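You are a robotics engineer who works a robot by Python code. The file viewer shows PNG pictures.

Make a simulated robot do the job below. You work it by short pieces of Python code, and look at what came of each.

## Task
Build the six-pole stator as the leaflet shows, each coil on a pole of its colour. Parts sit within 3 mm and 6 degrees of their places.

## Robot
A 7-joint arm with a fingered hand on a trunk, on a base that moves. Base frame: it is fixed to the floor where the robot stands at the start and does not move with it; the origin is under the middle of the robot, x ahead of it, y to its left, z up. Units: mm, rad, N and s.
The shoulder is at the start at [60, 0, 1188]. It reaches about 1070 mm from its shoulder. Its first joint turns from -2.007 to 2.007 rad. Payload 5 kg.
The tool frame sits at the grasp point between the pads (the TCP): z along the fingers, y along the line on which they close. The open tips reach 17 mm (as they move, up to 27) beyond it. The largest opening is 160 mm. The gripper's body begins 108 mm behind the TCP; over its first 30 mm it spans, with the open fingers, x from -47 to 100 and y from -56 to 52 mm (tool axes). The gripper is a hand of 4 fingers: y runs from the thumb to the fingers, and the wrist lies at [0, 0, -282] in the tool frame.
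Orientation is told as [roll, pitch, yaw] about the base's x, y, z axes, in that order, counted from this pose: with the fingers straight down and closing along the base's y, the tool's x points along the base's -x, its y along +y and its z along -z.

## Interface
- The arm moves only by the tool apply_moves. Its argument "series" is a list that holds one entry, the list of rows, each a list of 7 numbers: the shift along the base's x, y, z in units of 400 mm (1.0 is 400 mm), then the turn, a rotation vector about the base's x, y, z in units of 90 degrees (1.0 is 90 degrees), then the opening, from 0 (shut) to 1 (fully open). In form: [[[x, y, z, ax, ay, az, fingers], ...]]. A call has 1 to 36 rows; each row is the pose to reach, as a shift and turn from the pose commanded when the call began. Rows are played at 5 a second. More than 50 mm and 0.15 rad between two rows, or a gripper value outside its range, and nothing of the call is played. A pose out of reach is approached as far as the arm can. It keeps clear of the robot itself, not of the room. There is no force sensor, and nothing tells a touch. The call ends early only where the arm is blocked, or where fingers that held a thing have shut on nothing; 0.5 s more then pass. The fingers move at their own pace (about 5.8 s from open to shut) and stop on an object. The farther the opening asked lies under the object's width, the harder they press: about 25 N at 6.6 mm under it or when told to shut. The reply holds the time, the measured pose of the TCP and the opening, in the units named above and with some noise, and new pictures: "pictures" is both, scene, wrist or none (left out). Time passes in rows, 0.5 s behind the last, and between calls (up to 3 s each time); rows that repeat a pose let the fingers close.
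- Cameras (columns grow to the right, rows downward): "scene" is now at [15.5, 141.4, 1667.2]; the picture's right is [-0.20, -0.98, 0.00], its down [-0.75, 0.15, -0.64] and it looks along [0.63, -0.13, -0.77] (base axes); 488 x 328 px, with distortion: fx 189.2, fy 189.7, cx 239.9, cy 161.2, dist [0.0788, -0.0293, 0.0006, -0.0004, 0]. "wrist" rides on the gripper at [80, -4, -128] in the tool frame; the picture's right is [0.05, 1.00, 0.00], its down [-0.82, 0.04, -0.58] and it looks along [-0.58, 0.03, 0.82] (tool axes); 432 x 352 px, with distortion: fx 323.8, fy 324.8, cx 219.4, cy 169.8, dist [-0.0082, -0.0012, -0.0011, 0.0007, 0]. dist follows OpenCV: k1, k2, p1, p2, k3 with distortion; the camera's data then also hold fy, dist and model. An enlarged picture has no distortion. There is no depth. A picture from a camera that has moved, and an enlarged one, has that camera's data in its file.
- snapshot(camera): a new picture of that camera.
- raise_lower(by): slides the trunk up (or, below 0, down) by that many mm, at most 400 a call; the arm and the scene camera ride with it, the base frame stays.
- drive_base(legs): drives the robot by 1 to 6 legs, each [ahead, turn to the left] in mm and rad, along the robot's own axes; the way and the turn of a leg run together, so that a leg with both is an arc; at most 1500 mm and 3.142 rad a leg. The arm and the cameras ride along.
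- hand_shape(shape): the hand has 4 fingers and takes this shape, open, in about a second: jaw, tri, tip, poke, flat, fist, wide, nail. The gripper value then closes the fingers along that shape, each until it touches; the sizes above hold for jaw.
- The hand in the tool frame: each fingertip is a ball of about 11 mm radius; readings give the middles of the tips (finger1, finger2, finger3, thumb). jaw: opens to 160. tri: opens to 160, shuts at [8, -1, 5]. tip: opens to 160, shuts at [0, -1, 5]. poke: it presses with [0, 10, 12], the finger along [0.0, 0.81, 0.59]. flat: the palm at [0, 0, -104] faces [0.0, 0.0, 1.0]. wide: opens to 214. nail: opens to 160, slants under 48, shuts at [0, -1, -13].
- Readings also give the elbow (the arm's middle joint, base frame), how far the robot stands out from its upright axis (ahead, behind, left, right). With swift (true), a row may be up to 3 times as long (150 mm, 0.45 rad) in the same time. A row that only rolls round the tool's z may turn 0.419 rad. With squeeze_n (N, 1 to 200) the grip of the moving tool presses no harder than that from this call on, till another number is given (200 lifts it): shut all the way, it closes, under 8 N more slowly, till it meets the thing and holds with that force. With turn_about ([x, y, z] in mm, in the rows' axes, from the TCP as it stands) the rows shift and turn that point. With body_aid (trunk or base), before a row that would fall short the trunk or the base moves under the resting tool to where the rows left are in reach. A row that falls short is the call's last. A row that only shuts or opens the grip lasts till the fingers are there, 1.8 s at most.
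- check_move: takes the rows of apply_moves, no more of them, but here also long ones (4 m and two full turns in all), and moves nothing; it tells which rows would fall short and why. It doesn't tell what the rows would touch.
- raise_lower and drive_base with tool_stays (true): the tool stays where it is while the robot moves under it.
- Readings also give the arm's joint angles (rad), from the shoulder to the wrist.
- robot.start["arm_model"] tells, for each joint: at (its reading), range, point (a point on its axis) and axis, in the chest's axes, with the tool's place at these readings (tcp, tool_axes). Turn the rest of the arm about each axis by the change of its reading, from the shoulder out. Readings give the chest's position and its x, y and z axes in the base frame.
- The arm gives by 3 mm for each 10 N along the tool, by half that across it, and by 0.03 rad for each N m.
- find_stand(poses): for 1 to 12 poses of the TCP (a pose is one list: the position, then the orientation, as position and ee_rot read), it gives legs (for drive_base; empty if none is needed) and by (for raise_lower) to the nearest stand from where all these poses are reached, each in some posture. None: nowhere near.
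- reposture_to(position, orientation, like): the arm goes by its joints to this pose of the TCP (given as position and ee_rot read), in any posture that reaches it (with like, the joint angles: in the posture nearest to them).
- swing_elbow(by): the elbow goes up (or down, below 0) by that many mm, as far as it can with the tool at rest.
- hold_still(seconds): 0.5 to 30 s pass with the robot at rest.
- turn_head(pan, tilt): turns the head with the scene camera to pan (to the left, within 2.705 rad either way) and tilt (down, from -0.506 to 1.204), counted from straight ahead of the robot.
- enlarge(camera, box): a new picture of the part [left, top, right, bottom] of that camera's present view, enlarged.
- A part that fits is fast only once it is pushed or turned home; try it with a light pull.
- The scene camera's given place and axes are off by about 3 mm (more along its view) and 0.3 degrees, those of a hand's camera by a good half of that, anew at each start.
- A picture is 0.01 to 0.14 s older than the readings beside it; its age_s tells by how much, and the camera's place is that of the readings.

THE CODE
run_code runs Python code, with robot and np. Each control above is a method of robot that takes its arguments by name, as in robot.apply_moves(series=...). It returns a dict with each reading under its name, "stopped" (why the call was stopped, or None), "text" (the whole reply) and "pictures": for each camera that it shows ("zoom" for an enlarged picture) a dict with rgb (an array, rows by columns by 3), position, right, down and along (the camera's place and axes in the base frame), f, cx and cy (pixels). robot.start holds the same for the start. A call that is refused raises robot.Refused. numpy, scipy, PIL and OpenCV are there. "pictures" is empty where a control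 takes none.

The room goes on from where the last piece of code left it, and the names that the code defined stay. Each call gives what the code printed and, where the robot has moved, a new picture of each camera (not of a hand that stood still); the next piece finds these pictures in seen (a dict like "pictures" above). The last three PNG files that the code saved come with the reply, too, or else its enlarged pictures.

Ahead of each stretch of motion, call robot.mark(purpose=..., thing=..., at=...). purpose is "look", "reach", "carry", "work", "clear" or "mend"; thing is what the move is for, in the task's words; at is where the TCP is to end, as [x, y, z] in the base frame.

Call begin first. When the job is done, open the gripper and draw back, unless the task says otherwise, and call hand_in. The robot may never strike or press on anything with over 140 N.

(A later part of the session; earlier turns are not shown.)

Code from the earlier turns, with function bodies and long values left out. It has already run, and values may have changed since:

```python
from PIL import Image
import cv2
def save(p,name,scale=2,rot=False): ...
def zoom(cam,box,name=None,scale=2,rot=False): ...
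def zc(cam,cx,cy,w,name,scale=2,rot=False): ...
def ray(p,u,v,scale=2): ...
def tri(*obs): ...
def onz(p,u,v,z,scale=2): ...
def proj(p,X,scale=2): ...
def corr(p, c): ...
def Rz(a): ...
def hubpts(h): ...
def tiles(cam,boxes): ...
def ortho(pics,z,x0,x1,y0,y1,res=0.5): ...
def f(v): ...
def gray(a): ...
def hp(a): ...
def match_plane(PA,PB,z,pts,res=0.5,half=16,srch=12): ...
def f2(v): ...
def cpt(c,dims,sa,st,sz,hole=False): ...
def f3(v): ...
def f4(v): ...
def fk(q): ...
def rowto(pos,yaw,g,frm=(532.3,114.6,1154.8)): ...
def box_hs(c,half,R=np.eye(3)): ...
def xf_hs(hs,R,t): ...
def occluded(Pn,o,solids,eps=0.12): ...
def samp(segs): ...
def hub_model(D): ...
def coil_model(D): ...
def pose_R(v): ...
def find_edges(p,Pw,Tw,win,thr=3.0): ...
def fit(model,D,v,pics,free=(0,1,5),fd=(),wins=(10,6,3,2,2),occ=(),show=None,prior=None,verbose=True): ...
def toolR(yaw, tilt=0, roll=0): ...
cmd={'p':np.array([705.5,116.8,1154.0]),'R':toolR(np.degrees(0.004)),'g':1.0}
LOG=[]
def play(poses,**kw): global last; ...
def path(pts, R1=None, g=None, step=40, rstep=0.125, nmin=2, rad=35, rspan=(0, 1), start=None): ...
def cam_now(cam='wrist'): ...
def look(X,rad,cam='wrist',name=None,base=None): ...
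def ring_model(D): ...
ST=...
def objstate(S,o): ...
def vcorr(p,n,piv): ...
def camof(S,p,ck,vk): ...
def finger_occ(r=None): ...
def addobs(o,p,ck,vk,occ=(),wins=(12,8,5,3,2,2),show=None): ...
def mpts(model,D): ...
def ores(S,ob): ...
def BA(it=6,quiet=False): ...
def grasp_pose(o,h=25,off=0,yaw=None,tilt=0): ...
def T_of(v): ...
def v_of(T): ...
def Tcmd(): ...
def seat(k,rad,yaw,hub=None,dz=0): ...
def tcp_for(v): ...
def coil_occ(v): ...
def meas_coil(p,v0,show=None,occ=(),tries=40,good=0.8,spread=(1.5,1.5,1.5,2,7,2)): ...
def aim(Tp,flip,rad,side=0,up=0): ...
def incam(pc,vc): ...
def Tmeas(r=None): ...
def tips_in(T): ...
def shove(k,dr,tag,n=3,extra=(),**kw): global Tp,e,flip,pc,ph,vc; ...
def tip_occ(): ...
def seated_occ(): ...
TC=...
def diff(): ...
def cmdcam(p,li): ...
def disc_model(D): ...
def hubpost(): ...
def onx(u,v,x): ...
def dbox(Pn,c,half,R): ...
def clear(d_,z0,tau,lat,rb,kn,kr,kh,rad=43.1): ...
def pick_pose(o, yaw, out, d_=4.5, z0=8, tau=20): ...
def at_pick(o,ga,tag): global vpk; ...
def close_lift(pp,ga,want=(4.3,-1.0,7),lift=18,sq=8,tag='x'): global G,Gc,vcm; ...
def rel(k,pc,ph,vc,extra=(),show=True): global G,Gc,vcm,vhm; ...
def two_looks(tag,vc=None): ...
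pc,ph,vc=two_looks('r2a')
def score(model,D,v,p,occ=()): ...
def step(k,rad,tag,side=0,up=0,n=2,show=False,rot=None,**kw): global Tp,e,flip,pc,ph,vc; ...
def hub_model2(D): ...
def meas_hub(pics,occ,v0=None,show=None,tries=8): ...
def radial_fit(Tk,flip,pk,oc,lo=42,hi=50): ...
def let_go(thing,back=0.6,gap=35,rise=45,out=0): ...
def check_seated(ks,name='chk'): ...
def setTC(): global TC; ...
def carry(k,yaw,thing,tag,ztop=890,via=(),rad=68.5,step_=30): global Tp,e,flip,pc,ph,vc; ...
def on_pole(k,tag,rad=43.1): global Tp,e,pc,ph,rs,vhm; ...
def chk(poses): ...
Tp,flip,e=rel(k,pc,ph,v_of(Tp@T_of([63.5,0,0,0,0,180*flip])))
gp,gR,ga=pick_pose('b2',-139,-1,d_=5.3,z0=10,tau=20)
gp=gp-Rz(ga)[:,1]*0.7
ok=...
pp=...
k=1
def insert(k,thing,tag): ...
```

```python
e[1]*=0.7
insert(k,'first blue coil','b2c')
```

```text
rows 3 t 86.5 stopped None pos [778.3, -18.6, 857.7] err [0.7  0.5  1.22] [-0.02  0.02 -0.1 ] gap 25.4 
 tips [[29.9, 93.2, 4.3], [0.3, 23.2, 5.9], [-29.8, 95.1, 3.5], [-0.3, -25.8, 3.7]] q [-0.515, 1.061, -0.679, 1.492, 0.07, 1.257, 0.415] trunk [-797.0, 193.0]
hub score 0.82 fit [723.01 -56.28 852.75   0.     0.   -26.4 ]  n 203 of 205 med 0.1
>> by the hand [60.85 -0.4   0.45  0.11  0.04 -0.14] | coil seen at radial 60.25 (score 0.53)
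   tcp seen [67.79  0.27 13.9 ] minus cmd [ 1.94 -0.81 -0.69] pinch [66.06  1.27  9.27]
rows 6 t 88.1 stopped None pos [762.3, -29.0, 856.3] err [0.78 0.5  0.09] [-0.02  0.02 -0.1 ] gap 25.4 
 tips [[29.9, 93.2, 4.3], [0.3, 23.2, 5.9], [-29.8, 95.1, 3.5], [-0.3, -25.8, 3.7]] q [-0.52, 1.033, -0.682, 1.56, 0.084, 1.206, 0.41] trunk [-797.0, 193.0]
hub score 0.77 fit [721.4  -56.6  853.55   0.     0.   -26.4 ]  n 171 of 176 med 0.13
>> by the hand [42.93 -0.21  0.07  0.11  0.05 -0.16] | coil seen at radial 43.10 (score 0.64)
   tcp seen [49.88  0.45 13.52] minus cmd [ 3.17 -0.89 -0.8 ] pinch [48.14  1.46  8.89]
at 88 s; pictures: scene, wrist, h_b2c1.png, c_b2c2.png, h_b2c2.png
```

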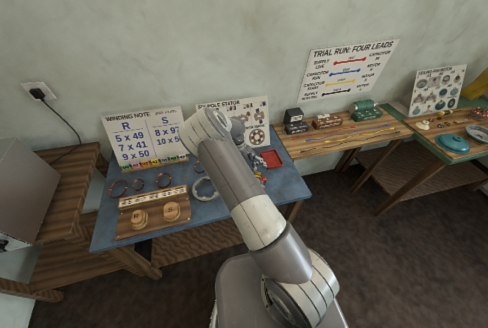

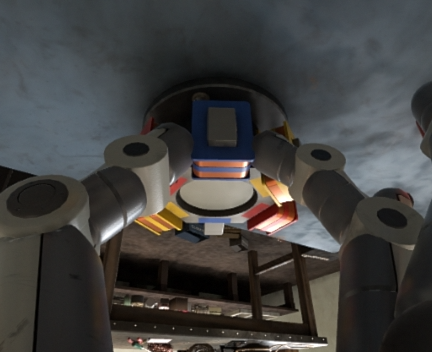

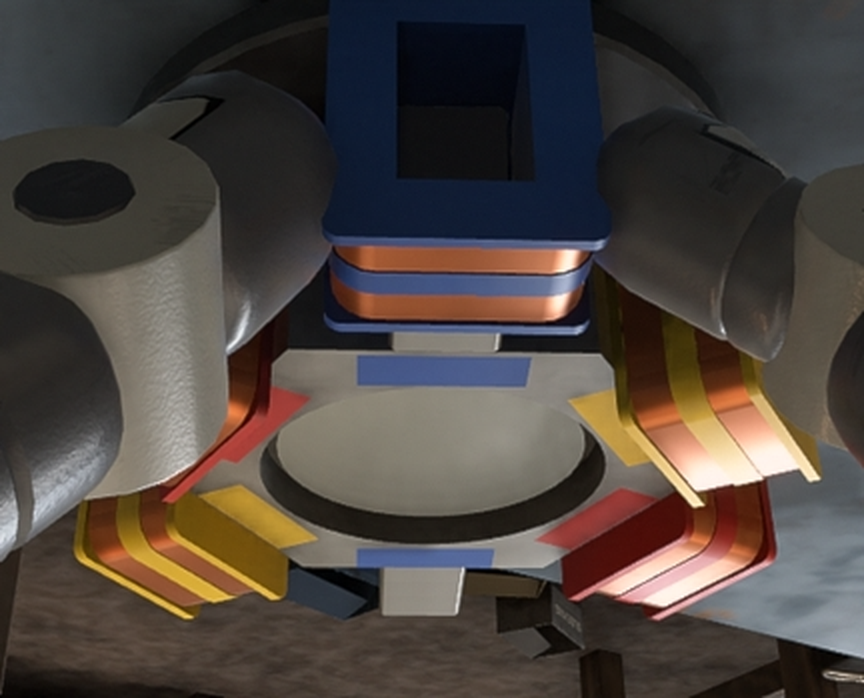

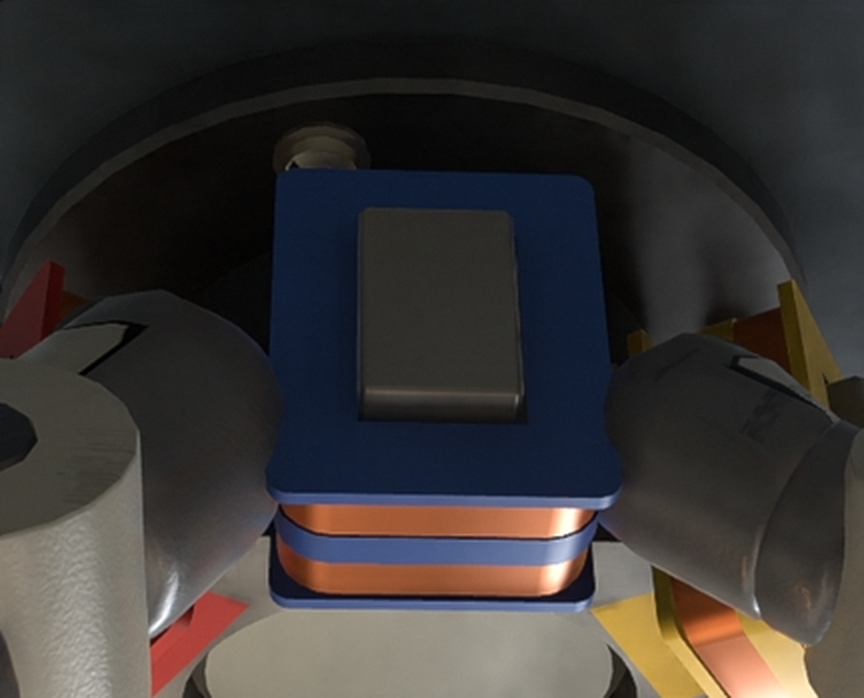

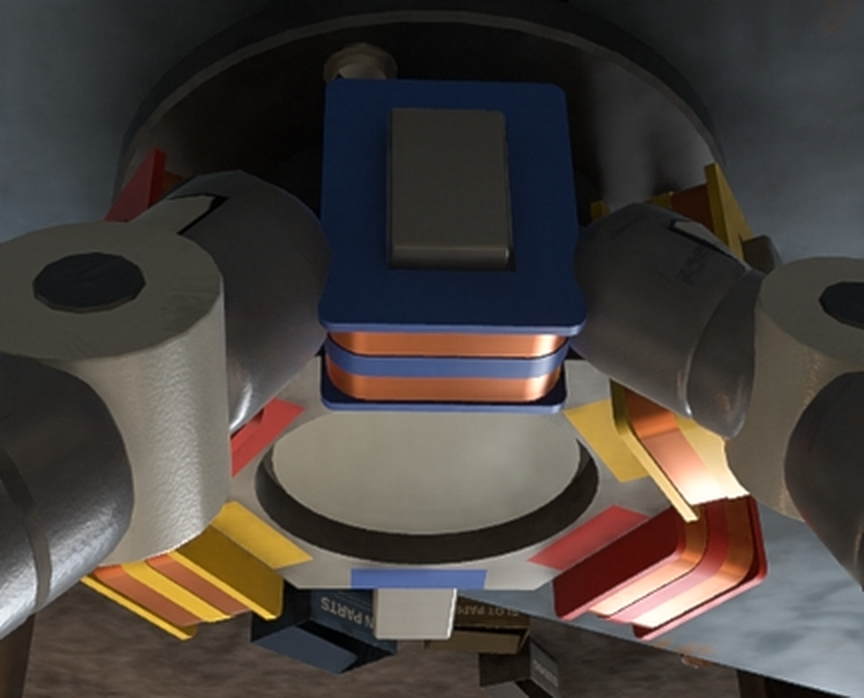

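```python
let_go('first blue coil',back=1.5,gap=33,rise=45,out=10);SEATED=[2,5,0,3,1]
p,vh=check_seated(SEATED)
BA(2,quiet=['cw','zt','hub','b1']);setTC();ST['hub'][3]=vh[5]
gp,gR,ga=pick_pose('b1',-186,+1,d_=5.3,z0=10,tau=20);gp=gp-Rz(ga)[:,1]*0.7
ok=chk([(gp+[0,0,70],gR),(gp,gR),(gp+[0,0,70],gR),([648,-106,905],toolR(-146.5,20,2)),([661,-98,856],toolR(-146.5,20,2))])
if ok:
    robot.mark(purpose='reach',thing='second blue coil',at=[float(x) for x in gp])
    play(path([[gp[0]-5,gp[1],900],gp],gR,46/160,step=36,rstep=0.14,rspan=(0,0.8),rad=35))
    pp=at_pick('b1',ga,'b1')
```

```text
rows 5 t 89.5 stopped None pos [771.2, -21.6, 901.6] err [0.1  1.53 0.39] [-0.2   0.11 -0.  ] gap 44.3 
 tips [[29.1, 122.8, -12.5], [-0.1, 32.2, 5.1], [-30.0, 122.2, -12.5], [-0.3, -35.2, 3.9]] q [-0.548, 0.979, -0.724, 1.539, 0.028, 1.309, 0.38] trunk [-797.0, 193.0]
hub score 0.66 fit [722.37 -55.1  852.08   0.     0.   -26.26]  n 180 of 179 med 0.13
pole 2 radial 42.95 score 0.77
pole 5 radial 43.00 score 0.92
pole 0 radial 43.10 score 0.78
pole 3 radial 43.00 score 0.70
pole 1 radial 43.45 score 0.45
cw [-0.08 -0.14 -0.09 -0.35 -1.23 -4.36] +- [0.04 0.05 0.07 0.35 0.65 1.16]
zt [801.76] +- [1.17]
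hub [723.09 -56.57 853.56 -26.44] +- [0.34 0.34 1.18 0.08]
b1 [898.14 -92.41  -6.44] +- [0.49 0.51 0.14]
[('hub', 'w4', 0.17), ('hub', 'w5', 0.14), ('r2', 'w18', 0.17), ('b2', 'w18', 0.1), ('hub', 'w18', 0.18), ('hub', 'w21', 0.3), ('hub', 'w27', 0.21), ('b1', 'w30', 0.11)]
every row is in reach
fingertips at the last pose, as now bent (base frame): [[748.0, -187.0, 883.0], [681.0, -124.0, 851.0], [701.0, -217.0, 862.0], [643.0, -68.0, 851.0]]
rows 13 t 92.4 stopped None pos [892.1, -92.0, 835.4] err [ 0.93 -0.04 -0.  ] [-0.04  0.11  0.17] gap 44.9 
 tips [[30.2, 123.9, -15.1], [-0.1, 32.2, 5.1], [-29.7, 124.7, -14.2], [0.0, -35.3, 3.8]] q [-0.283, 0.962, -0.553, 1.696, 0.988, 0.475, 0.576] trunk [-797.0, 193.0]
score 0.99 tries 1 fit [ 895.93  -91.76  822.06    0.01    0.07 -186.18]  n 142 of 136 med 0.09
pinch in coil frame [ 1.62  0.16 10.22] pinch axis [0.   1.   0.04]
at 92 s; pictures: scene, wrist, h_chk.png, p_b1.png, a.png
```

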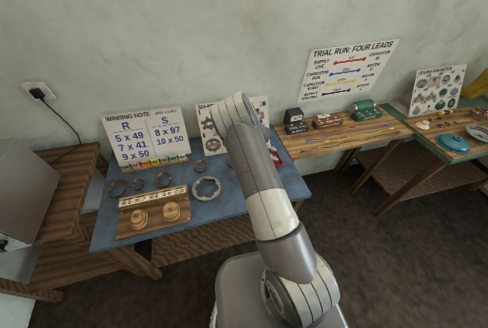

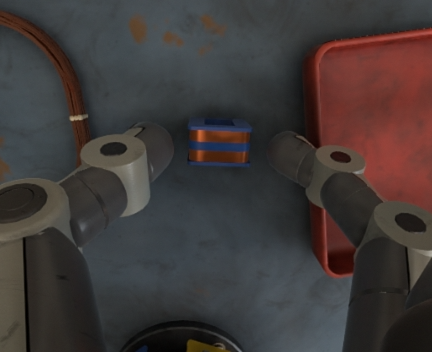

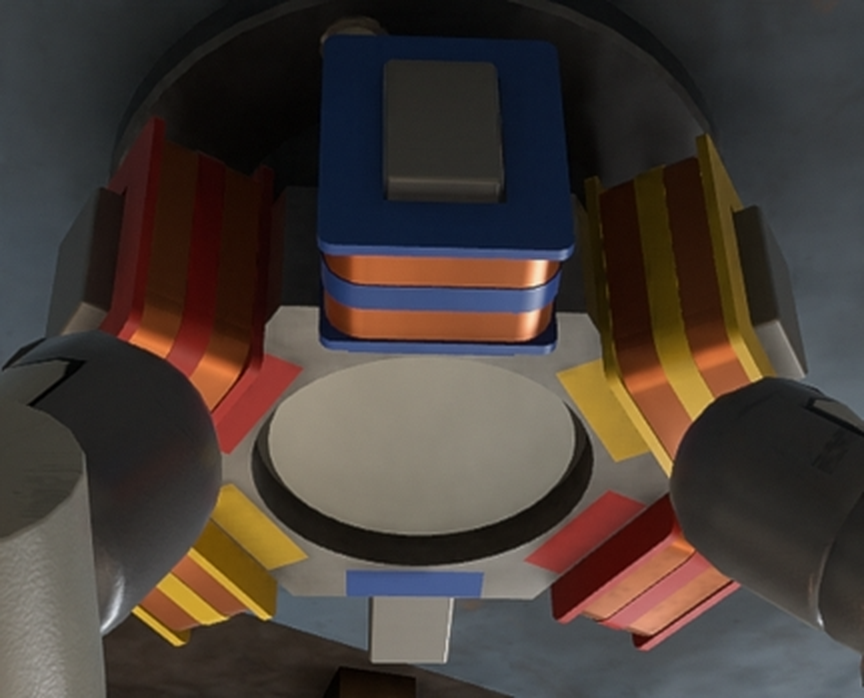

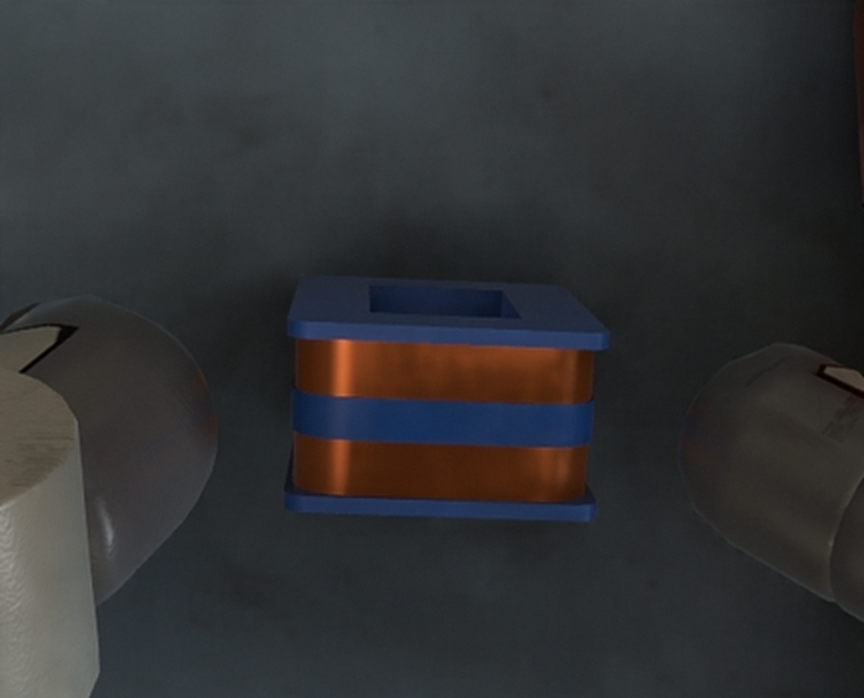

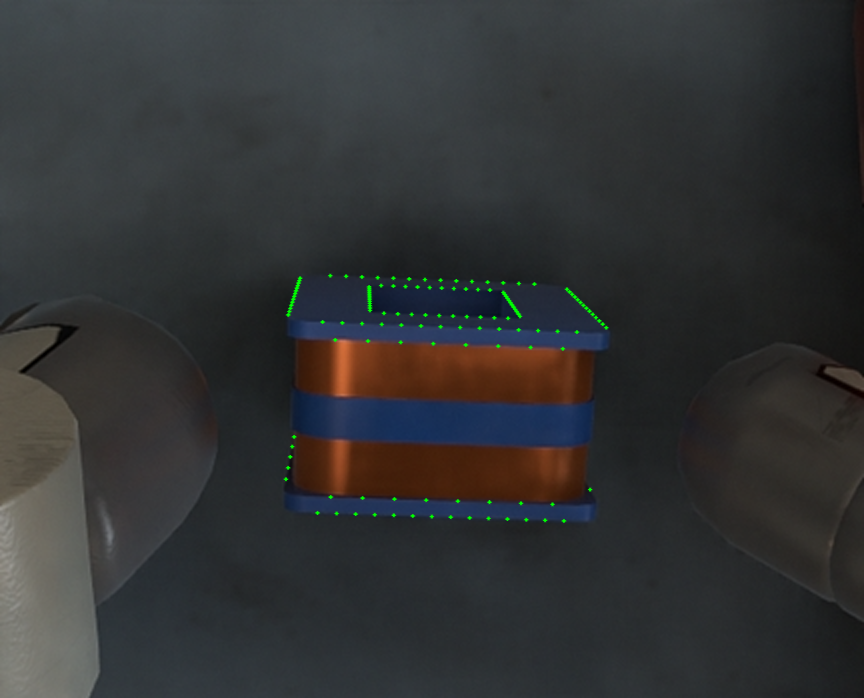

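```python
close_lift(pp,ga,want=(4.7,-0.3,8.8),tag='b1')
k=4
carry(k,-146,'second blue coil','b1a',ztop=907,step_=36,rad=69.5)
```

```text
rows 5 t 94.9 stopped None pos [887.6, -90.7, 852.2] err [-0.56  0.46  0.21] [-0.04  0.11  0.17] gap 27.1 
 tips [[30.4, 98.3, 3.1], [0.0, 22.0, 6.1], [-30.9, 102.8, 1.2], [-0.3, -25.2, 4.4]] q [-0.302, 0.929, -0.576, 1.719, 0.96, 0.494, 0.588] trunk [-797.0, 193.0]
score 0.97 tries 1 fit [ 896.24  -91.19  839.74   -0.38   -0.72 -186.05]  n 133 of 130 med 0.08
pinch in coil frame [ 5.1  -0.36  7.67] pinch axis [0.   1.   0.04]
rows 14 t 98.2 stopped None pos [659.8, -99.3, 855.1] err [-0.17  0.19 -0.01] [ 0.33  0.16 -0.17] gap 27.3 
 tips [[29.7, 94.8, 4.8], [0.0, 22.0, 6.1], [-30.5, 108.5, -0.6], [-0.3, -25.2, 4.4]] q [0.349, 0.569, -0.065, 2.346, 1.513, 0.36, -1.072] trunk [-797.0, 193.0]
hub score 0.61 fit [720.56 -57.43 853.06   0.     0.   -26.26]  n 114 of 254 med 0.1
score 0.99 tries 1 fit [ 665.63  -95.09  842.28   -0.39   -0.16 -146.24]  n 113 of 107 med 0.11
>> coil in pole frame: radial,side,up,roll,pitch,yaw [66.6   0.8  -0.02 -0.39 -0.16  0.02] | slip [ 0.05  0.03 -0.03 -0.09 -0.05  0.05]
   tcp seen [73.35  1.47 12.32] minus cmd [-2.97  0.83  0.02] pinch [71.63  0.45  7.69]
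at 98 s; pictures: scene, wrist, h_b1a.png, a.png, b.png
```

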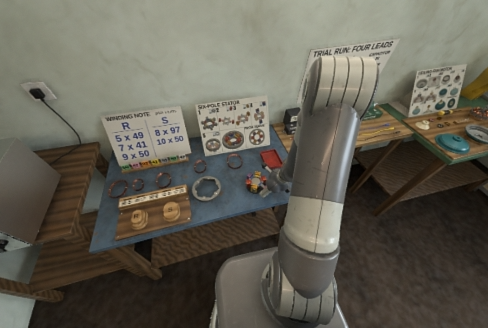

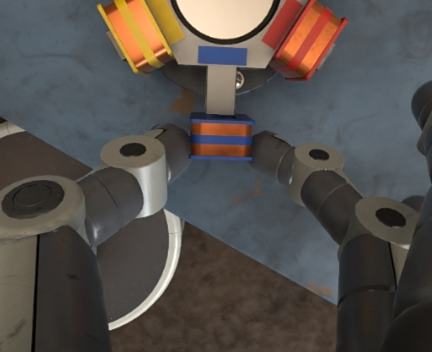

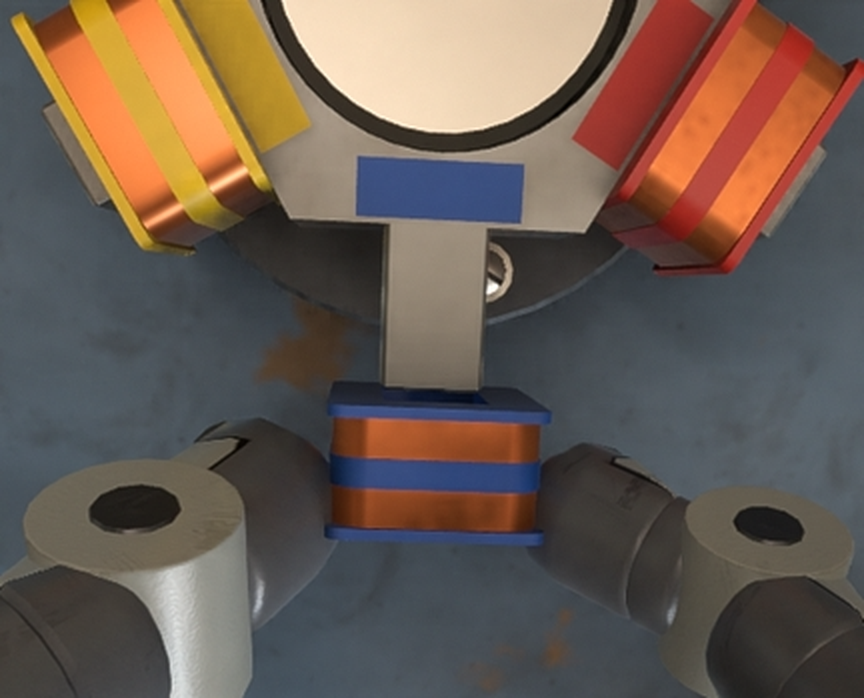

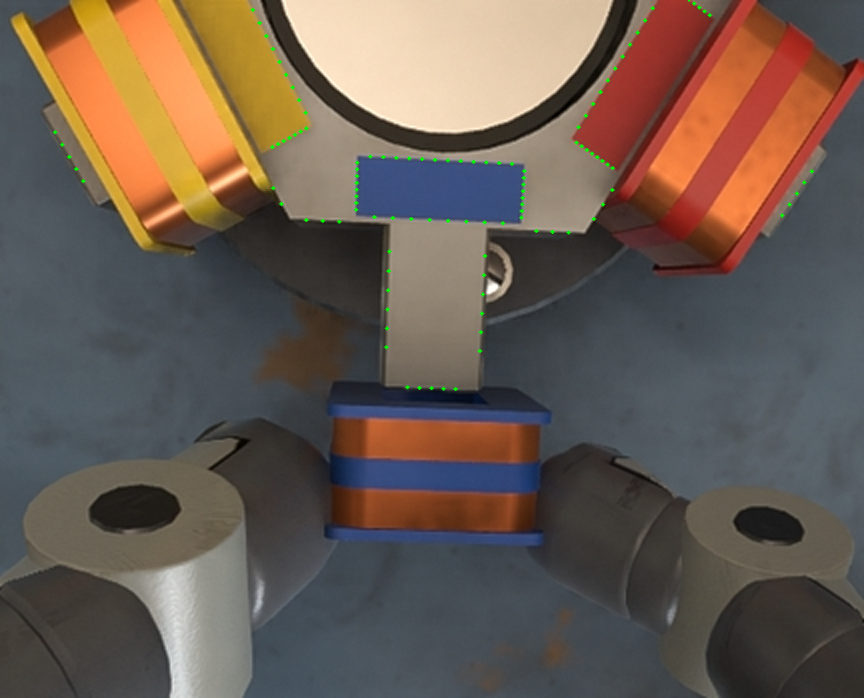

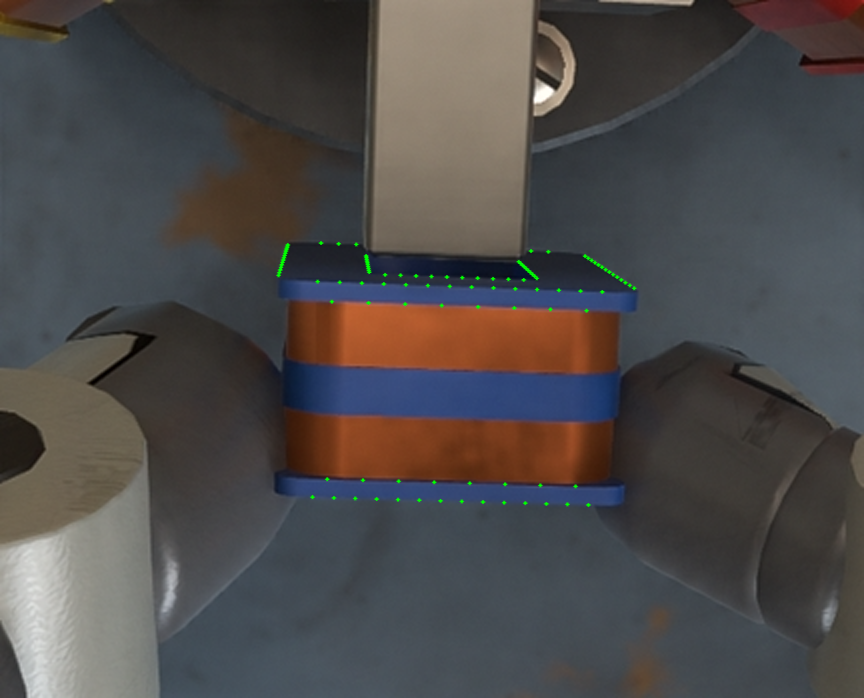

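```python
addobs('hub',ph,'cw','w%d'%len(LOG),finger_occ()+seated_occ()+coil_occ(vcm),wins=(20,12,8,4,2,2))
insert(k,'second blue coil','b1c')
```

```text
hub w51 fit [720.67 -57.48 852.42   0.     0.   -26.13]  n 135 of 247 med 0.26
rows 3 t 99.0 stopped None pos [664.7, -95.1, 855.5] err [-0.31  0.06  0.37] [ 0.24  0.1  -0.21] gap 27.3 
 tips [[29.7, 94.8, 4.8], [0.0, 22.0, 6.1], [-30.5, 108.5, -0.6], [-0.3, -25.2, 4.4]] q [0.337, 0.571, -0.059, 2.337, 1.506, 0.353, -1.047] trunk [-797.0, 193.0]
hub score 0.73 fit [722.73 -56.67 853.11   0.     0.   -26.28]  n 131 of 242 med 0.11
>> by the hand [59.72  0.43  0.59 -0.34 -0.08 -0.01] | coil seen at radial 59.60 (score 0.58)
   tcp seen [66.5   1.08 12.93] minus cmd [-3.23  1.24  0.6 ] pinch [64.77  0.07  8.3 ]
rows 6 t 100.5 stopped None pos [678.2, -85.6, 853.4] err [-1.66 -0.66 -1.38] [ 0.24  0.1  -0.32] gap 27.4 
 tips [[29.7, 94.8, 4.8], [0.0, 22.0, 6.1], [-30.5, 108.5, -0.6], [0.4, -25.9, 2.8]] q [0.309, 0.583, -0.051, 2.309, 1.494, 0.337, -0.986] trunk [-797.0, 193.0]
hub score 0.78 fit [721.52 -57.52 853.95   0.     0.   -26.31]  n 149 of 229 med 0.09
>> by the hand [42.98  0.18 -0.57 -0.36 -0.02 -0.06] | coil seen at radial 43.00 (score 0.84)
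   tcp seen [49.76  0.84 11.76] minus cmd [-1.94  1.25 -0.21] pinch [48.03 -0.18  7.13]
at 101 s; pictures: scene, wrist, h_b1c1.png, c_b1c2.png, h_b1c2.png
```

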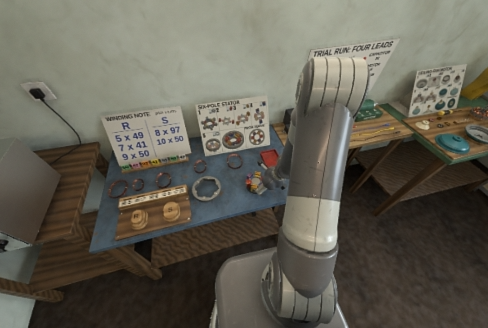

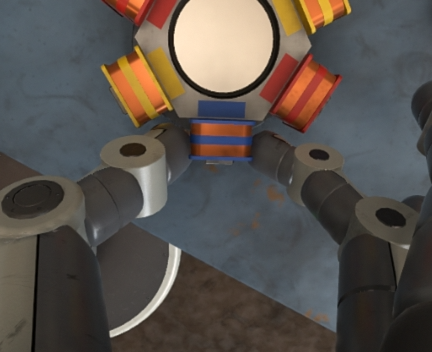

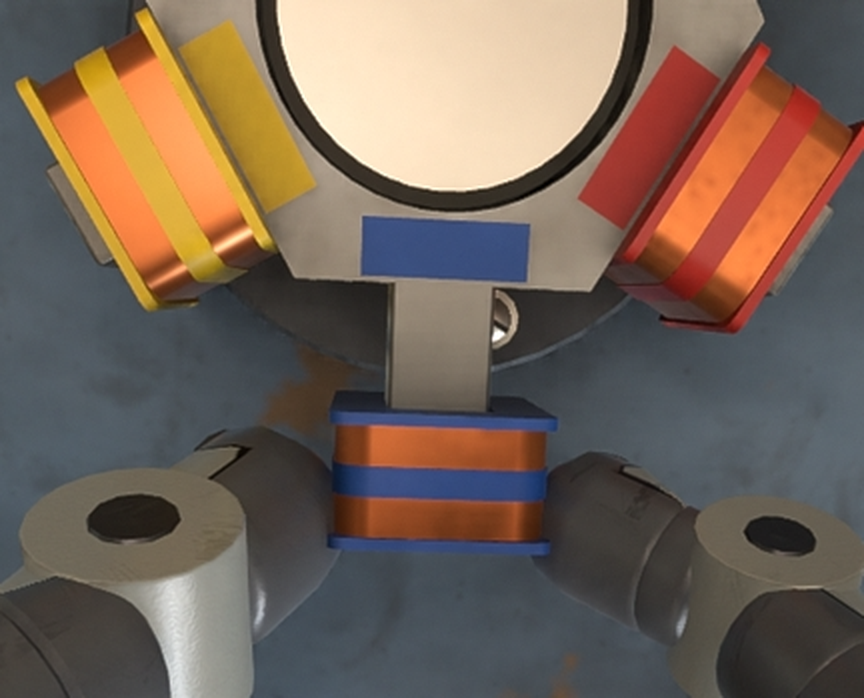

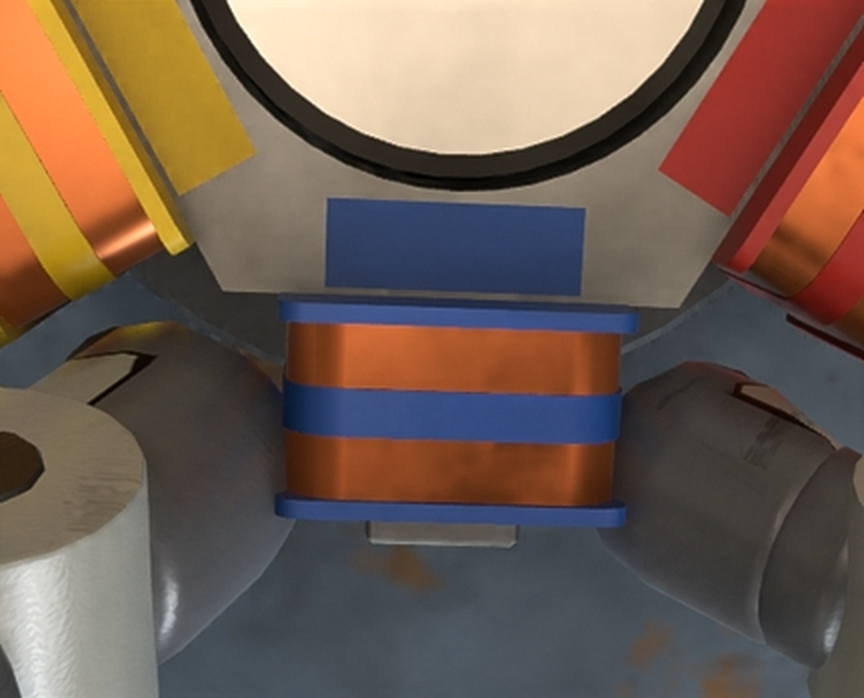

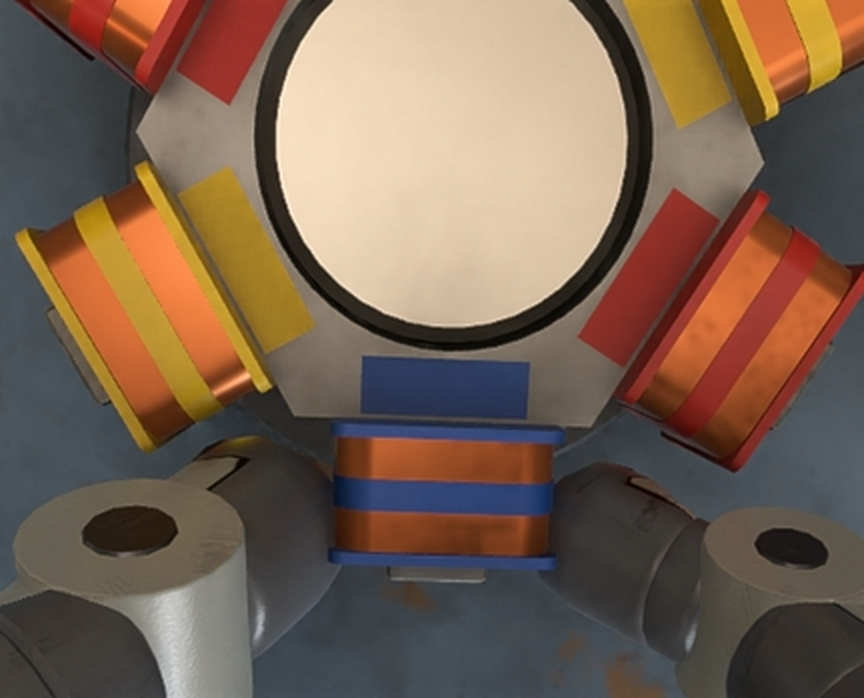

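```python
let_go('second blue coil',back=1.2,gap=33.5,rise=52,out=10);SEATED=[2,5,0,3,1,4]
p,vh=check_seated(SEATED)
BA(2,quiet=['cw','zt','hub','ring','RD']);setTC();ST['hub'][3]=vh[5]
rx,ry,ra=ST['ring'];zt=ST['zt'][0]
gR=toolR(ra-90,0,0.7);gp=np.array([rx,ry,zt+20])
robot.mark(purpose='reach',thing='ring',at=[float(x) for x in gp])
last=robot.hand_shape(shape='jaw');cmd['g']=1.0;print(last['position'],last['fingertips'],last['finger_gap'])
if chk([(gp+[0,0,80],gR),(gp,gR)]):
    play(path([[gp[0],gp[1],906],gp+[0,0,30]],gR,1.0,step=36,rstep=0.14,rspan=(0,0.85),rad=35))
def meas_ring(v0,tag,free=range(6),occ=(),show='b.png'):
    p=look(v0[:3],80,name='g_'+tag);q=corr(p,ST['cw']);rng=np.random.default_rng(0);best=(-1,None);oc=finger_occ()+list(occ)
    for i in range(12):
        v=np.array(v0,float)+(rng.normal(size=6)*[1.5,1.5,2,0,0,1] if i else 0)
        v=fit(ring_model,ST['RD'],v,[q],free=(0,1,2,5),wins=(10,6),occ=oc,verbose=False)
        v=fit(ring_model,ST['RD'],v,[q],free=free,wins=(4,3,2),occ=oc,verbose=False);sc=score(ring_model,ST['RD'],v,q,oc)
        if sc>best[0]: best=(sc,v)
        if sc>0.7:break
    print('ring score',round(best[0],2),end=' ')
    v=fit(ring_model,ST['RD'],best[1],[q],free=free,wins=(2,1.5),occ=oc,show=show);g=incam(p,v);Tt=TC@g
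    print('ring top centre in tool',Tt[:3,3],'axis',Tt[:3,2]*57.3);return v,g,p
vr,Gr,pr_=meas_ring(objstate(ST,'ring')[2],'hover')
```

```text
rows 5 t 102.0 stopped None pos [669.9, -89.3, 907.3] err [-0.64  1.86  0.52] [ 0.24  0.1  -0.32] gap 45.8 
 tips [[29.9, 123.0, -12.3], [-0.1, 33.6, 5.8], [-30.1, 122.1, -12.2], [-0.1, -35.5, 4.2]] q [0.237, 0.433, -0.148, 2.347, 1.143, 0.403, -0.665] trunk [-797.0, 193.0]
hub score 0.75 fit [721.14 -56.15 853.85   0.     0.   -26.19]  n 154 of 225 med 0.09
pole 2 radial 41.75 score 0.37
pole 5 radial 43.10 score 0.55
pole 0 radial 47.10 score 0.51
pole 3 radial 43.10 score 0.63
pole 1 radial 41.50 score 0.00
pole 4 radial 43.70 score 0.53
cw [-0.08 -0.15 -0.07 -0.63 -2.08 -3.43] +- [0.04 0.05 0.07 0.3  0.56 1.11]
zt [800.65] +- [1.11]
RD [74.05 56.44 21.93 11.7  53.37 67.87  2.51] +- [0.1  0.07 0.09 0.09 0.09 0.11 0.08]
hub [722.6  -56.47 852.4  -26.45] +- [0.29 0.29 1.12 0.08]
ring [748.59 201.69 -16.49] +- [0.43 0.38 0.09]
[('hub', 'w5', 0.15), ('r2', 'w18', 0.17), ('b2', 'w18', 0.1), ('hub', 'w18', 0.18), ('hub', 'w21', 0.3), ('hub', 'w27', 0.21), ('b1', 'w30', 0.1), ('hub', 'w51', 1.51)]
[670.0, -89.3, 907.0] [[28.8, 89.7, 7.5], [-0.2, 88.7, 6.1], [-29.7, 92.3, 5.7], [-0.9, -88.2, 5.8]] 159.9
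every row is in reach
fingertips at the last pose, as now bent (base frame): [[843.0, 205.0, 814.0], [834.0, 177.0, 815.0], [828.0, 147.0, 816.0], [664.0, 227.0, 814.0]]
rows 14 t 106.1 stopped None pos [748.1, 202.0, 850.8] err [-0.49  0.31  0.15] [0.05 0.18 0.15] gap 159.1 
 tips [[30.0, 87.0, 9.5], [0.3, 90.2, 7.4], [-30.1, 91.1, 5.7], [0.0, -91.6, 3.6]] q [-0.686, 0.82, -0.405, 1.777, 0.305, 0.74, 0.091] trunk [-797.0, 193.0]
ring score 0.91 fit [747.68 201.48 823.3    0.12  -0.02 -16.4 ]  n 299 of 322 med 0.12
ring top centre in tool [-0.68 -1.09 27.57] axis [ -0.14   0.49 -57.3 ]
at 106 s; pictures: scene, wrist, h_chk.png, g_hover.png, b.png
```

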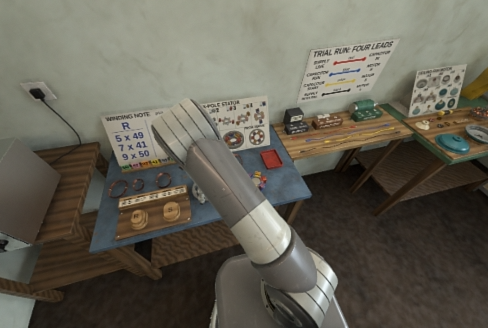

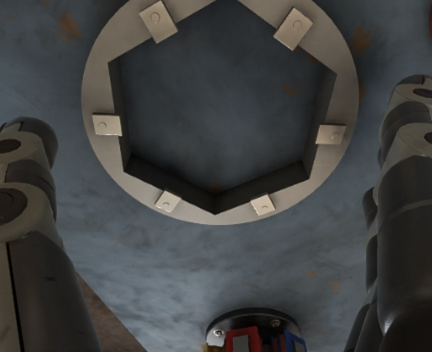

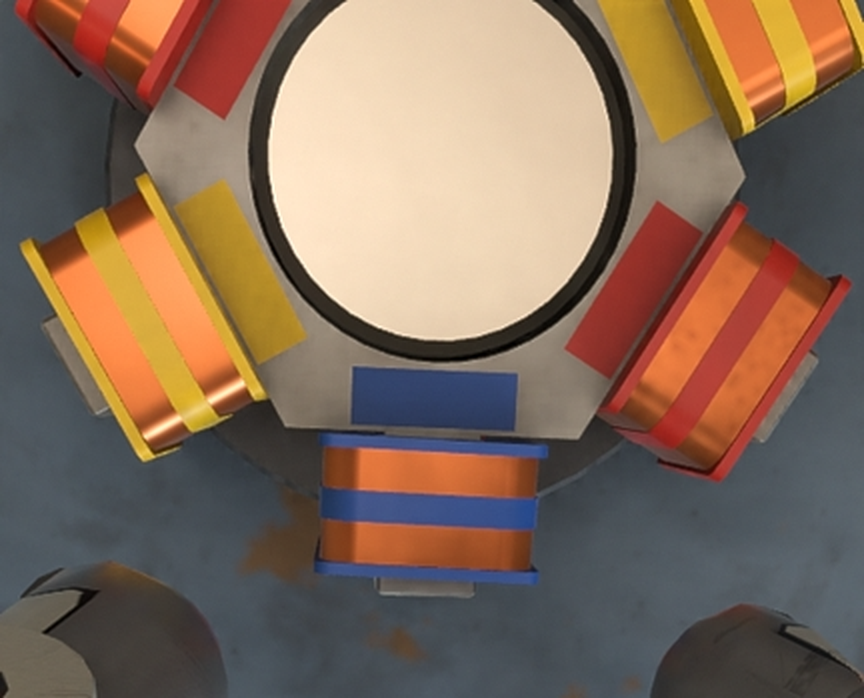

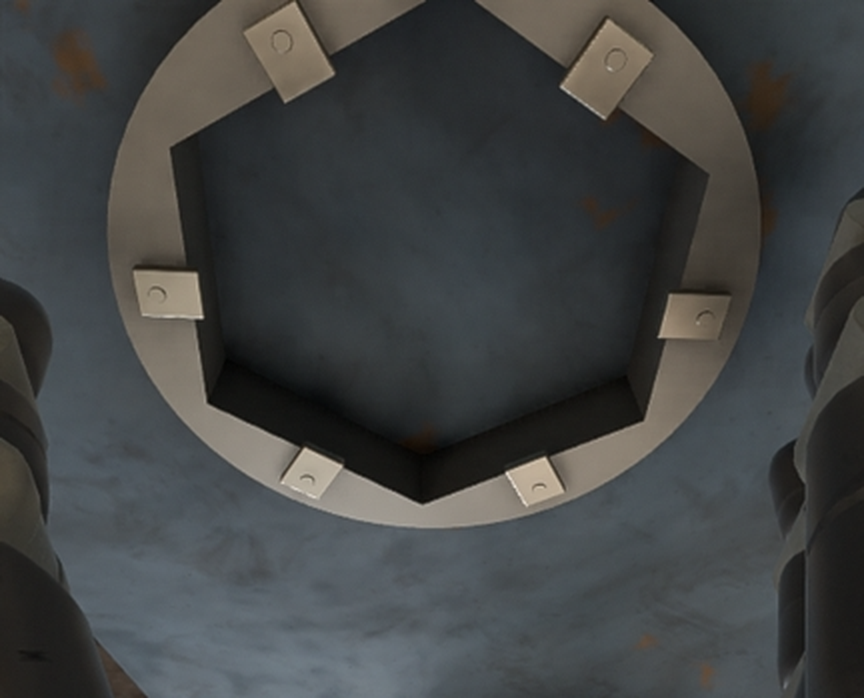

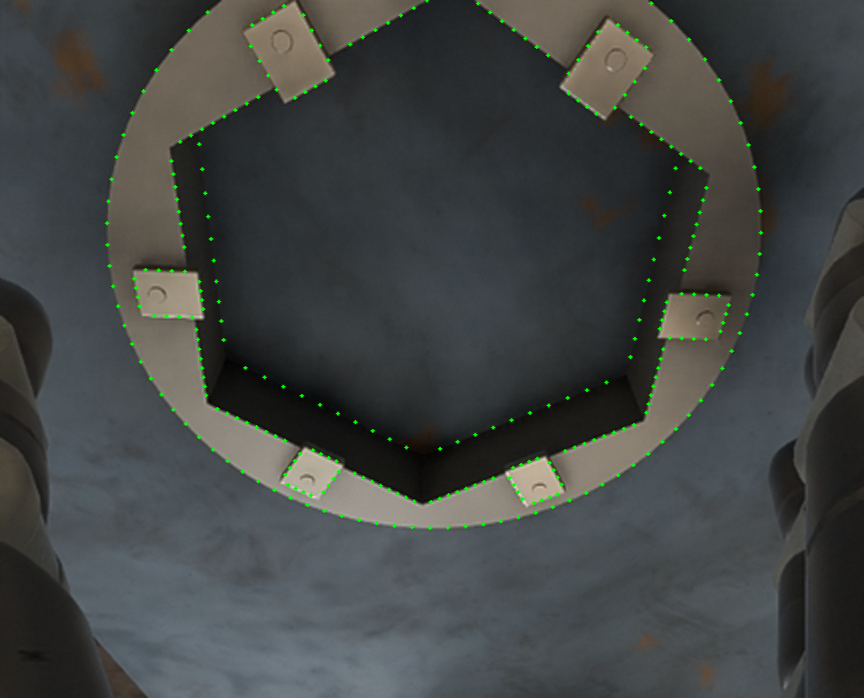

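```python
q=corr(p,ST['cw']);vh=meas_hub([q],sum([coil_occ(seat(j,43.3,0)) for j in SEATED],[]))
hs=[xf_hs(h,pose_R(vh),vh[:3]) for h in hub_model(ST['HD']+[.4,1.6,1.2,0,0,0,0,0])[2]]
im=cv2.resize(q['rgb'],None,fx=2,fy=2,interpolation=cv2.INTER_CUBIC);RS={}
for j in (0,2,3,4,5):
    Tk=T_of(vh)@T_of([0,0,-ST['HD'][2]/2-0.3,0,0,60*j]);RS[j]=radial_fit(Tk,False,q,hs,42.3,45.5);print(j,RS[j])
    v=v_of(Tk@T_of([43.1,0,0,0,0,0]));Pm,Tm,sol=coil_model(ST['CD']);Pw=Pm@pose_R(v).T+v[:3]
    for u_ in proj(q,Pw[~occluded(Pw,q['position'],hs+[xf_hs(h,pose_R(v),v[:3]) for h in sol])]): cv2.circle(im,(int(u_[0]),int(u_[1])),1,(0,255,0),-1)
Image.fromarray(im).save('a.png')
if abs(RS[0][0]-43.1)<0.8:
    c=(TC@Gr)[:3,3];Rr=cmd['R'];p1=cmd['p']+Rr@(c-[0,-0.3,-2.0])
    ps=path([p1],nmin=4)+[(p1,Rr,0.0)]
    play(ps,squeeze_n=14)
    vr,Gr,pr_=meas_ring(vr,'grip')
```

```text
hub score 0.79 fit [721.46 -55.59 852.86   0.     0.   -26.22]  n 158 of 226 med 0.09
0 (np.float64(43.199999999999946), np.float64(0.4839424141749723))
2 (np.float64(43.09999999999995), np.float64(0.28218623481781374))
3 (np.float64(43.049999999999955), np.float64(0.6107973421926911))
4 (np.float64(43.64999999999992), np.float64(0.5308360248374873))
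5 (np.float64(43.049999999999955), np.float64(0.5328871039714413))
rows 5 t 109.2 stopped None pos [748.3, 200.9, 821.2] err [ 0.31 -0.26  0.13] [0.13 0.03 0.15] gap 139.2 
 tips [[29.9, 75.9, 7.0], [0.2, 83.0, 6.6], [-29.7, 75.9, 6.3], [0.5, -83.9, 4.9]] q [-0.663, 0.876, -0.374, 1.765, 0.342, 0.686, 0.089] trunk [-797.0, 193.0]
ring score 0.9 fit [747.93 202.12 822.88   0.27   0.06 -16.45]  n 302 of 316 med 0.13
ring top centre in tool [-0.86 -0.75 -1.98] axis [ -0.1    0.56 -57.3 ]
at 109 s; pictures: scene, wrist, a.png, g_grip.png, b.png
```

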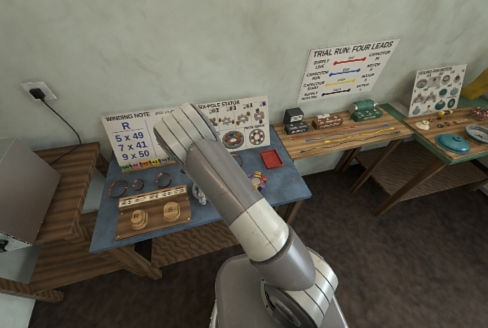

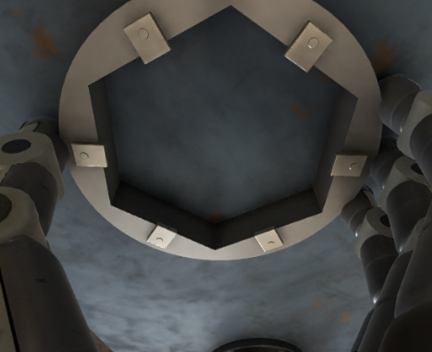

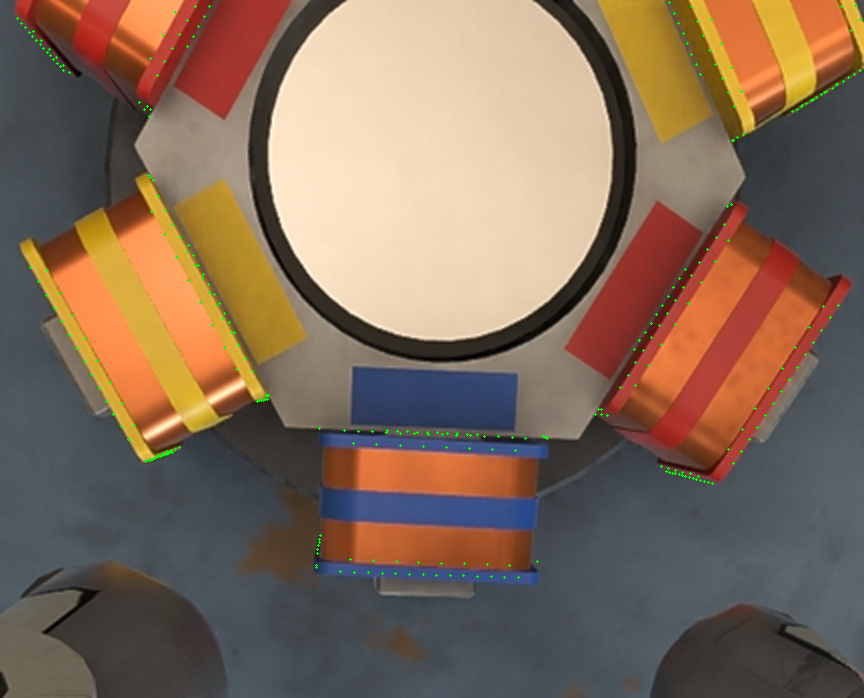

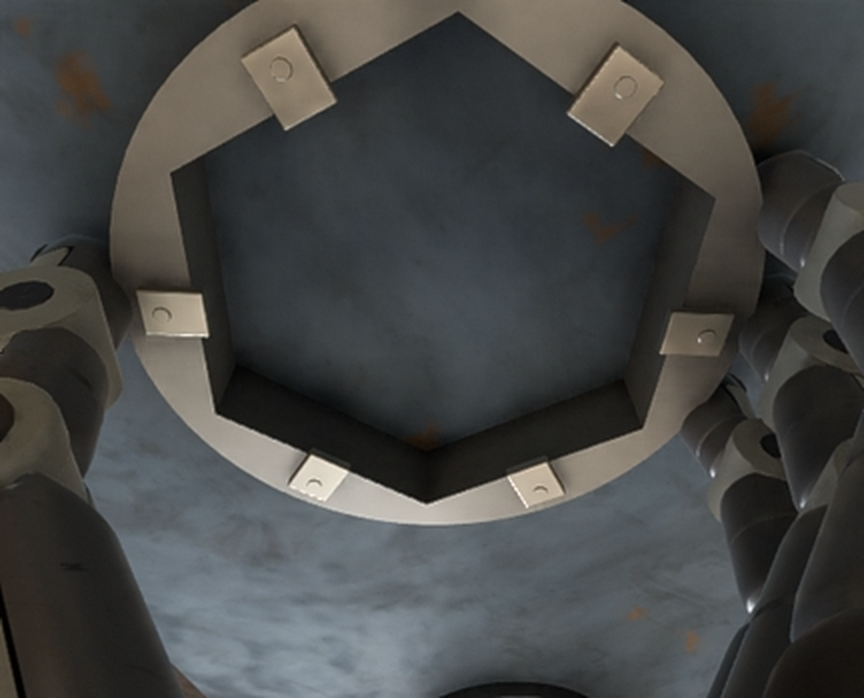

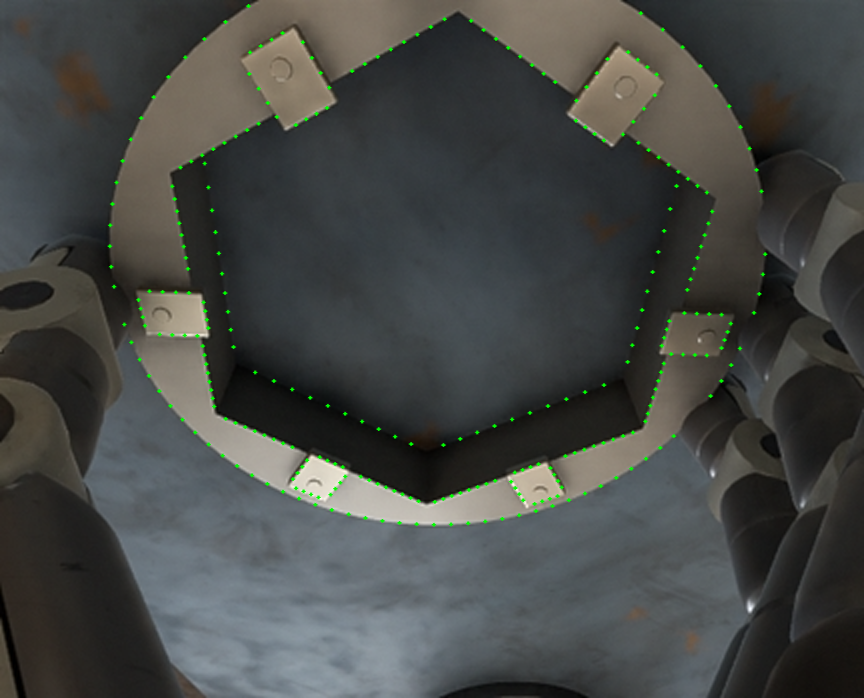

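```python
h=ST['hub']
robot.mark(purpose='carry',thing='ring',at=[float(h[0]),float(h[1]),float(h[2]-2)])
play(path([cmd['p']+[0,0,22]],nmin=4))
vr,Gr,pr_=meas_ring(vr+[0,0,22,0,0,0],'lift')
```

```text
rows 4 t 110.3 stopped None pos [747.1, 202.1, 843.5] err [-0.89  0.94  0.43] [0.02 0.07 0.15] gap 137.5 
 tips [[30.2, 74.9, 5.9], [0.2, 83.0, 6.6], [-29.3, 74.7, 6.1], [0.0, -85.3, 4.9]] q [-0.677, 0.831, -0.393, 1.782, 0.314, 0.719, 0.094] trunk [-797.0, 193.0]
ring score 0.9 fit [745.95 200.7  845.14   0.2    0.3  -16.5 ]  n 298 of 314 med 0.12
ring top centre in tool [-0.9  -1.05 -1.2 ] axis [ -0.14   0.89 -57.29]
at 110 s; pictures: scene, wrist, g_lift.png, b.png
```

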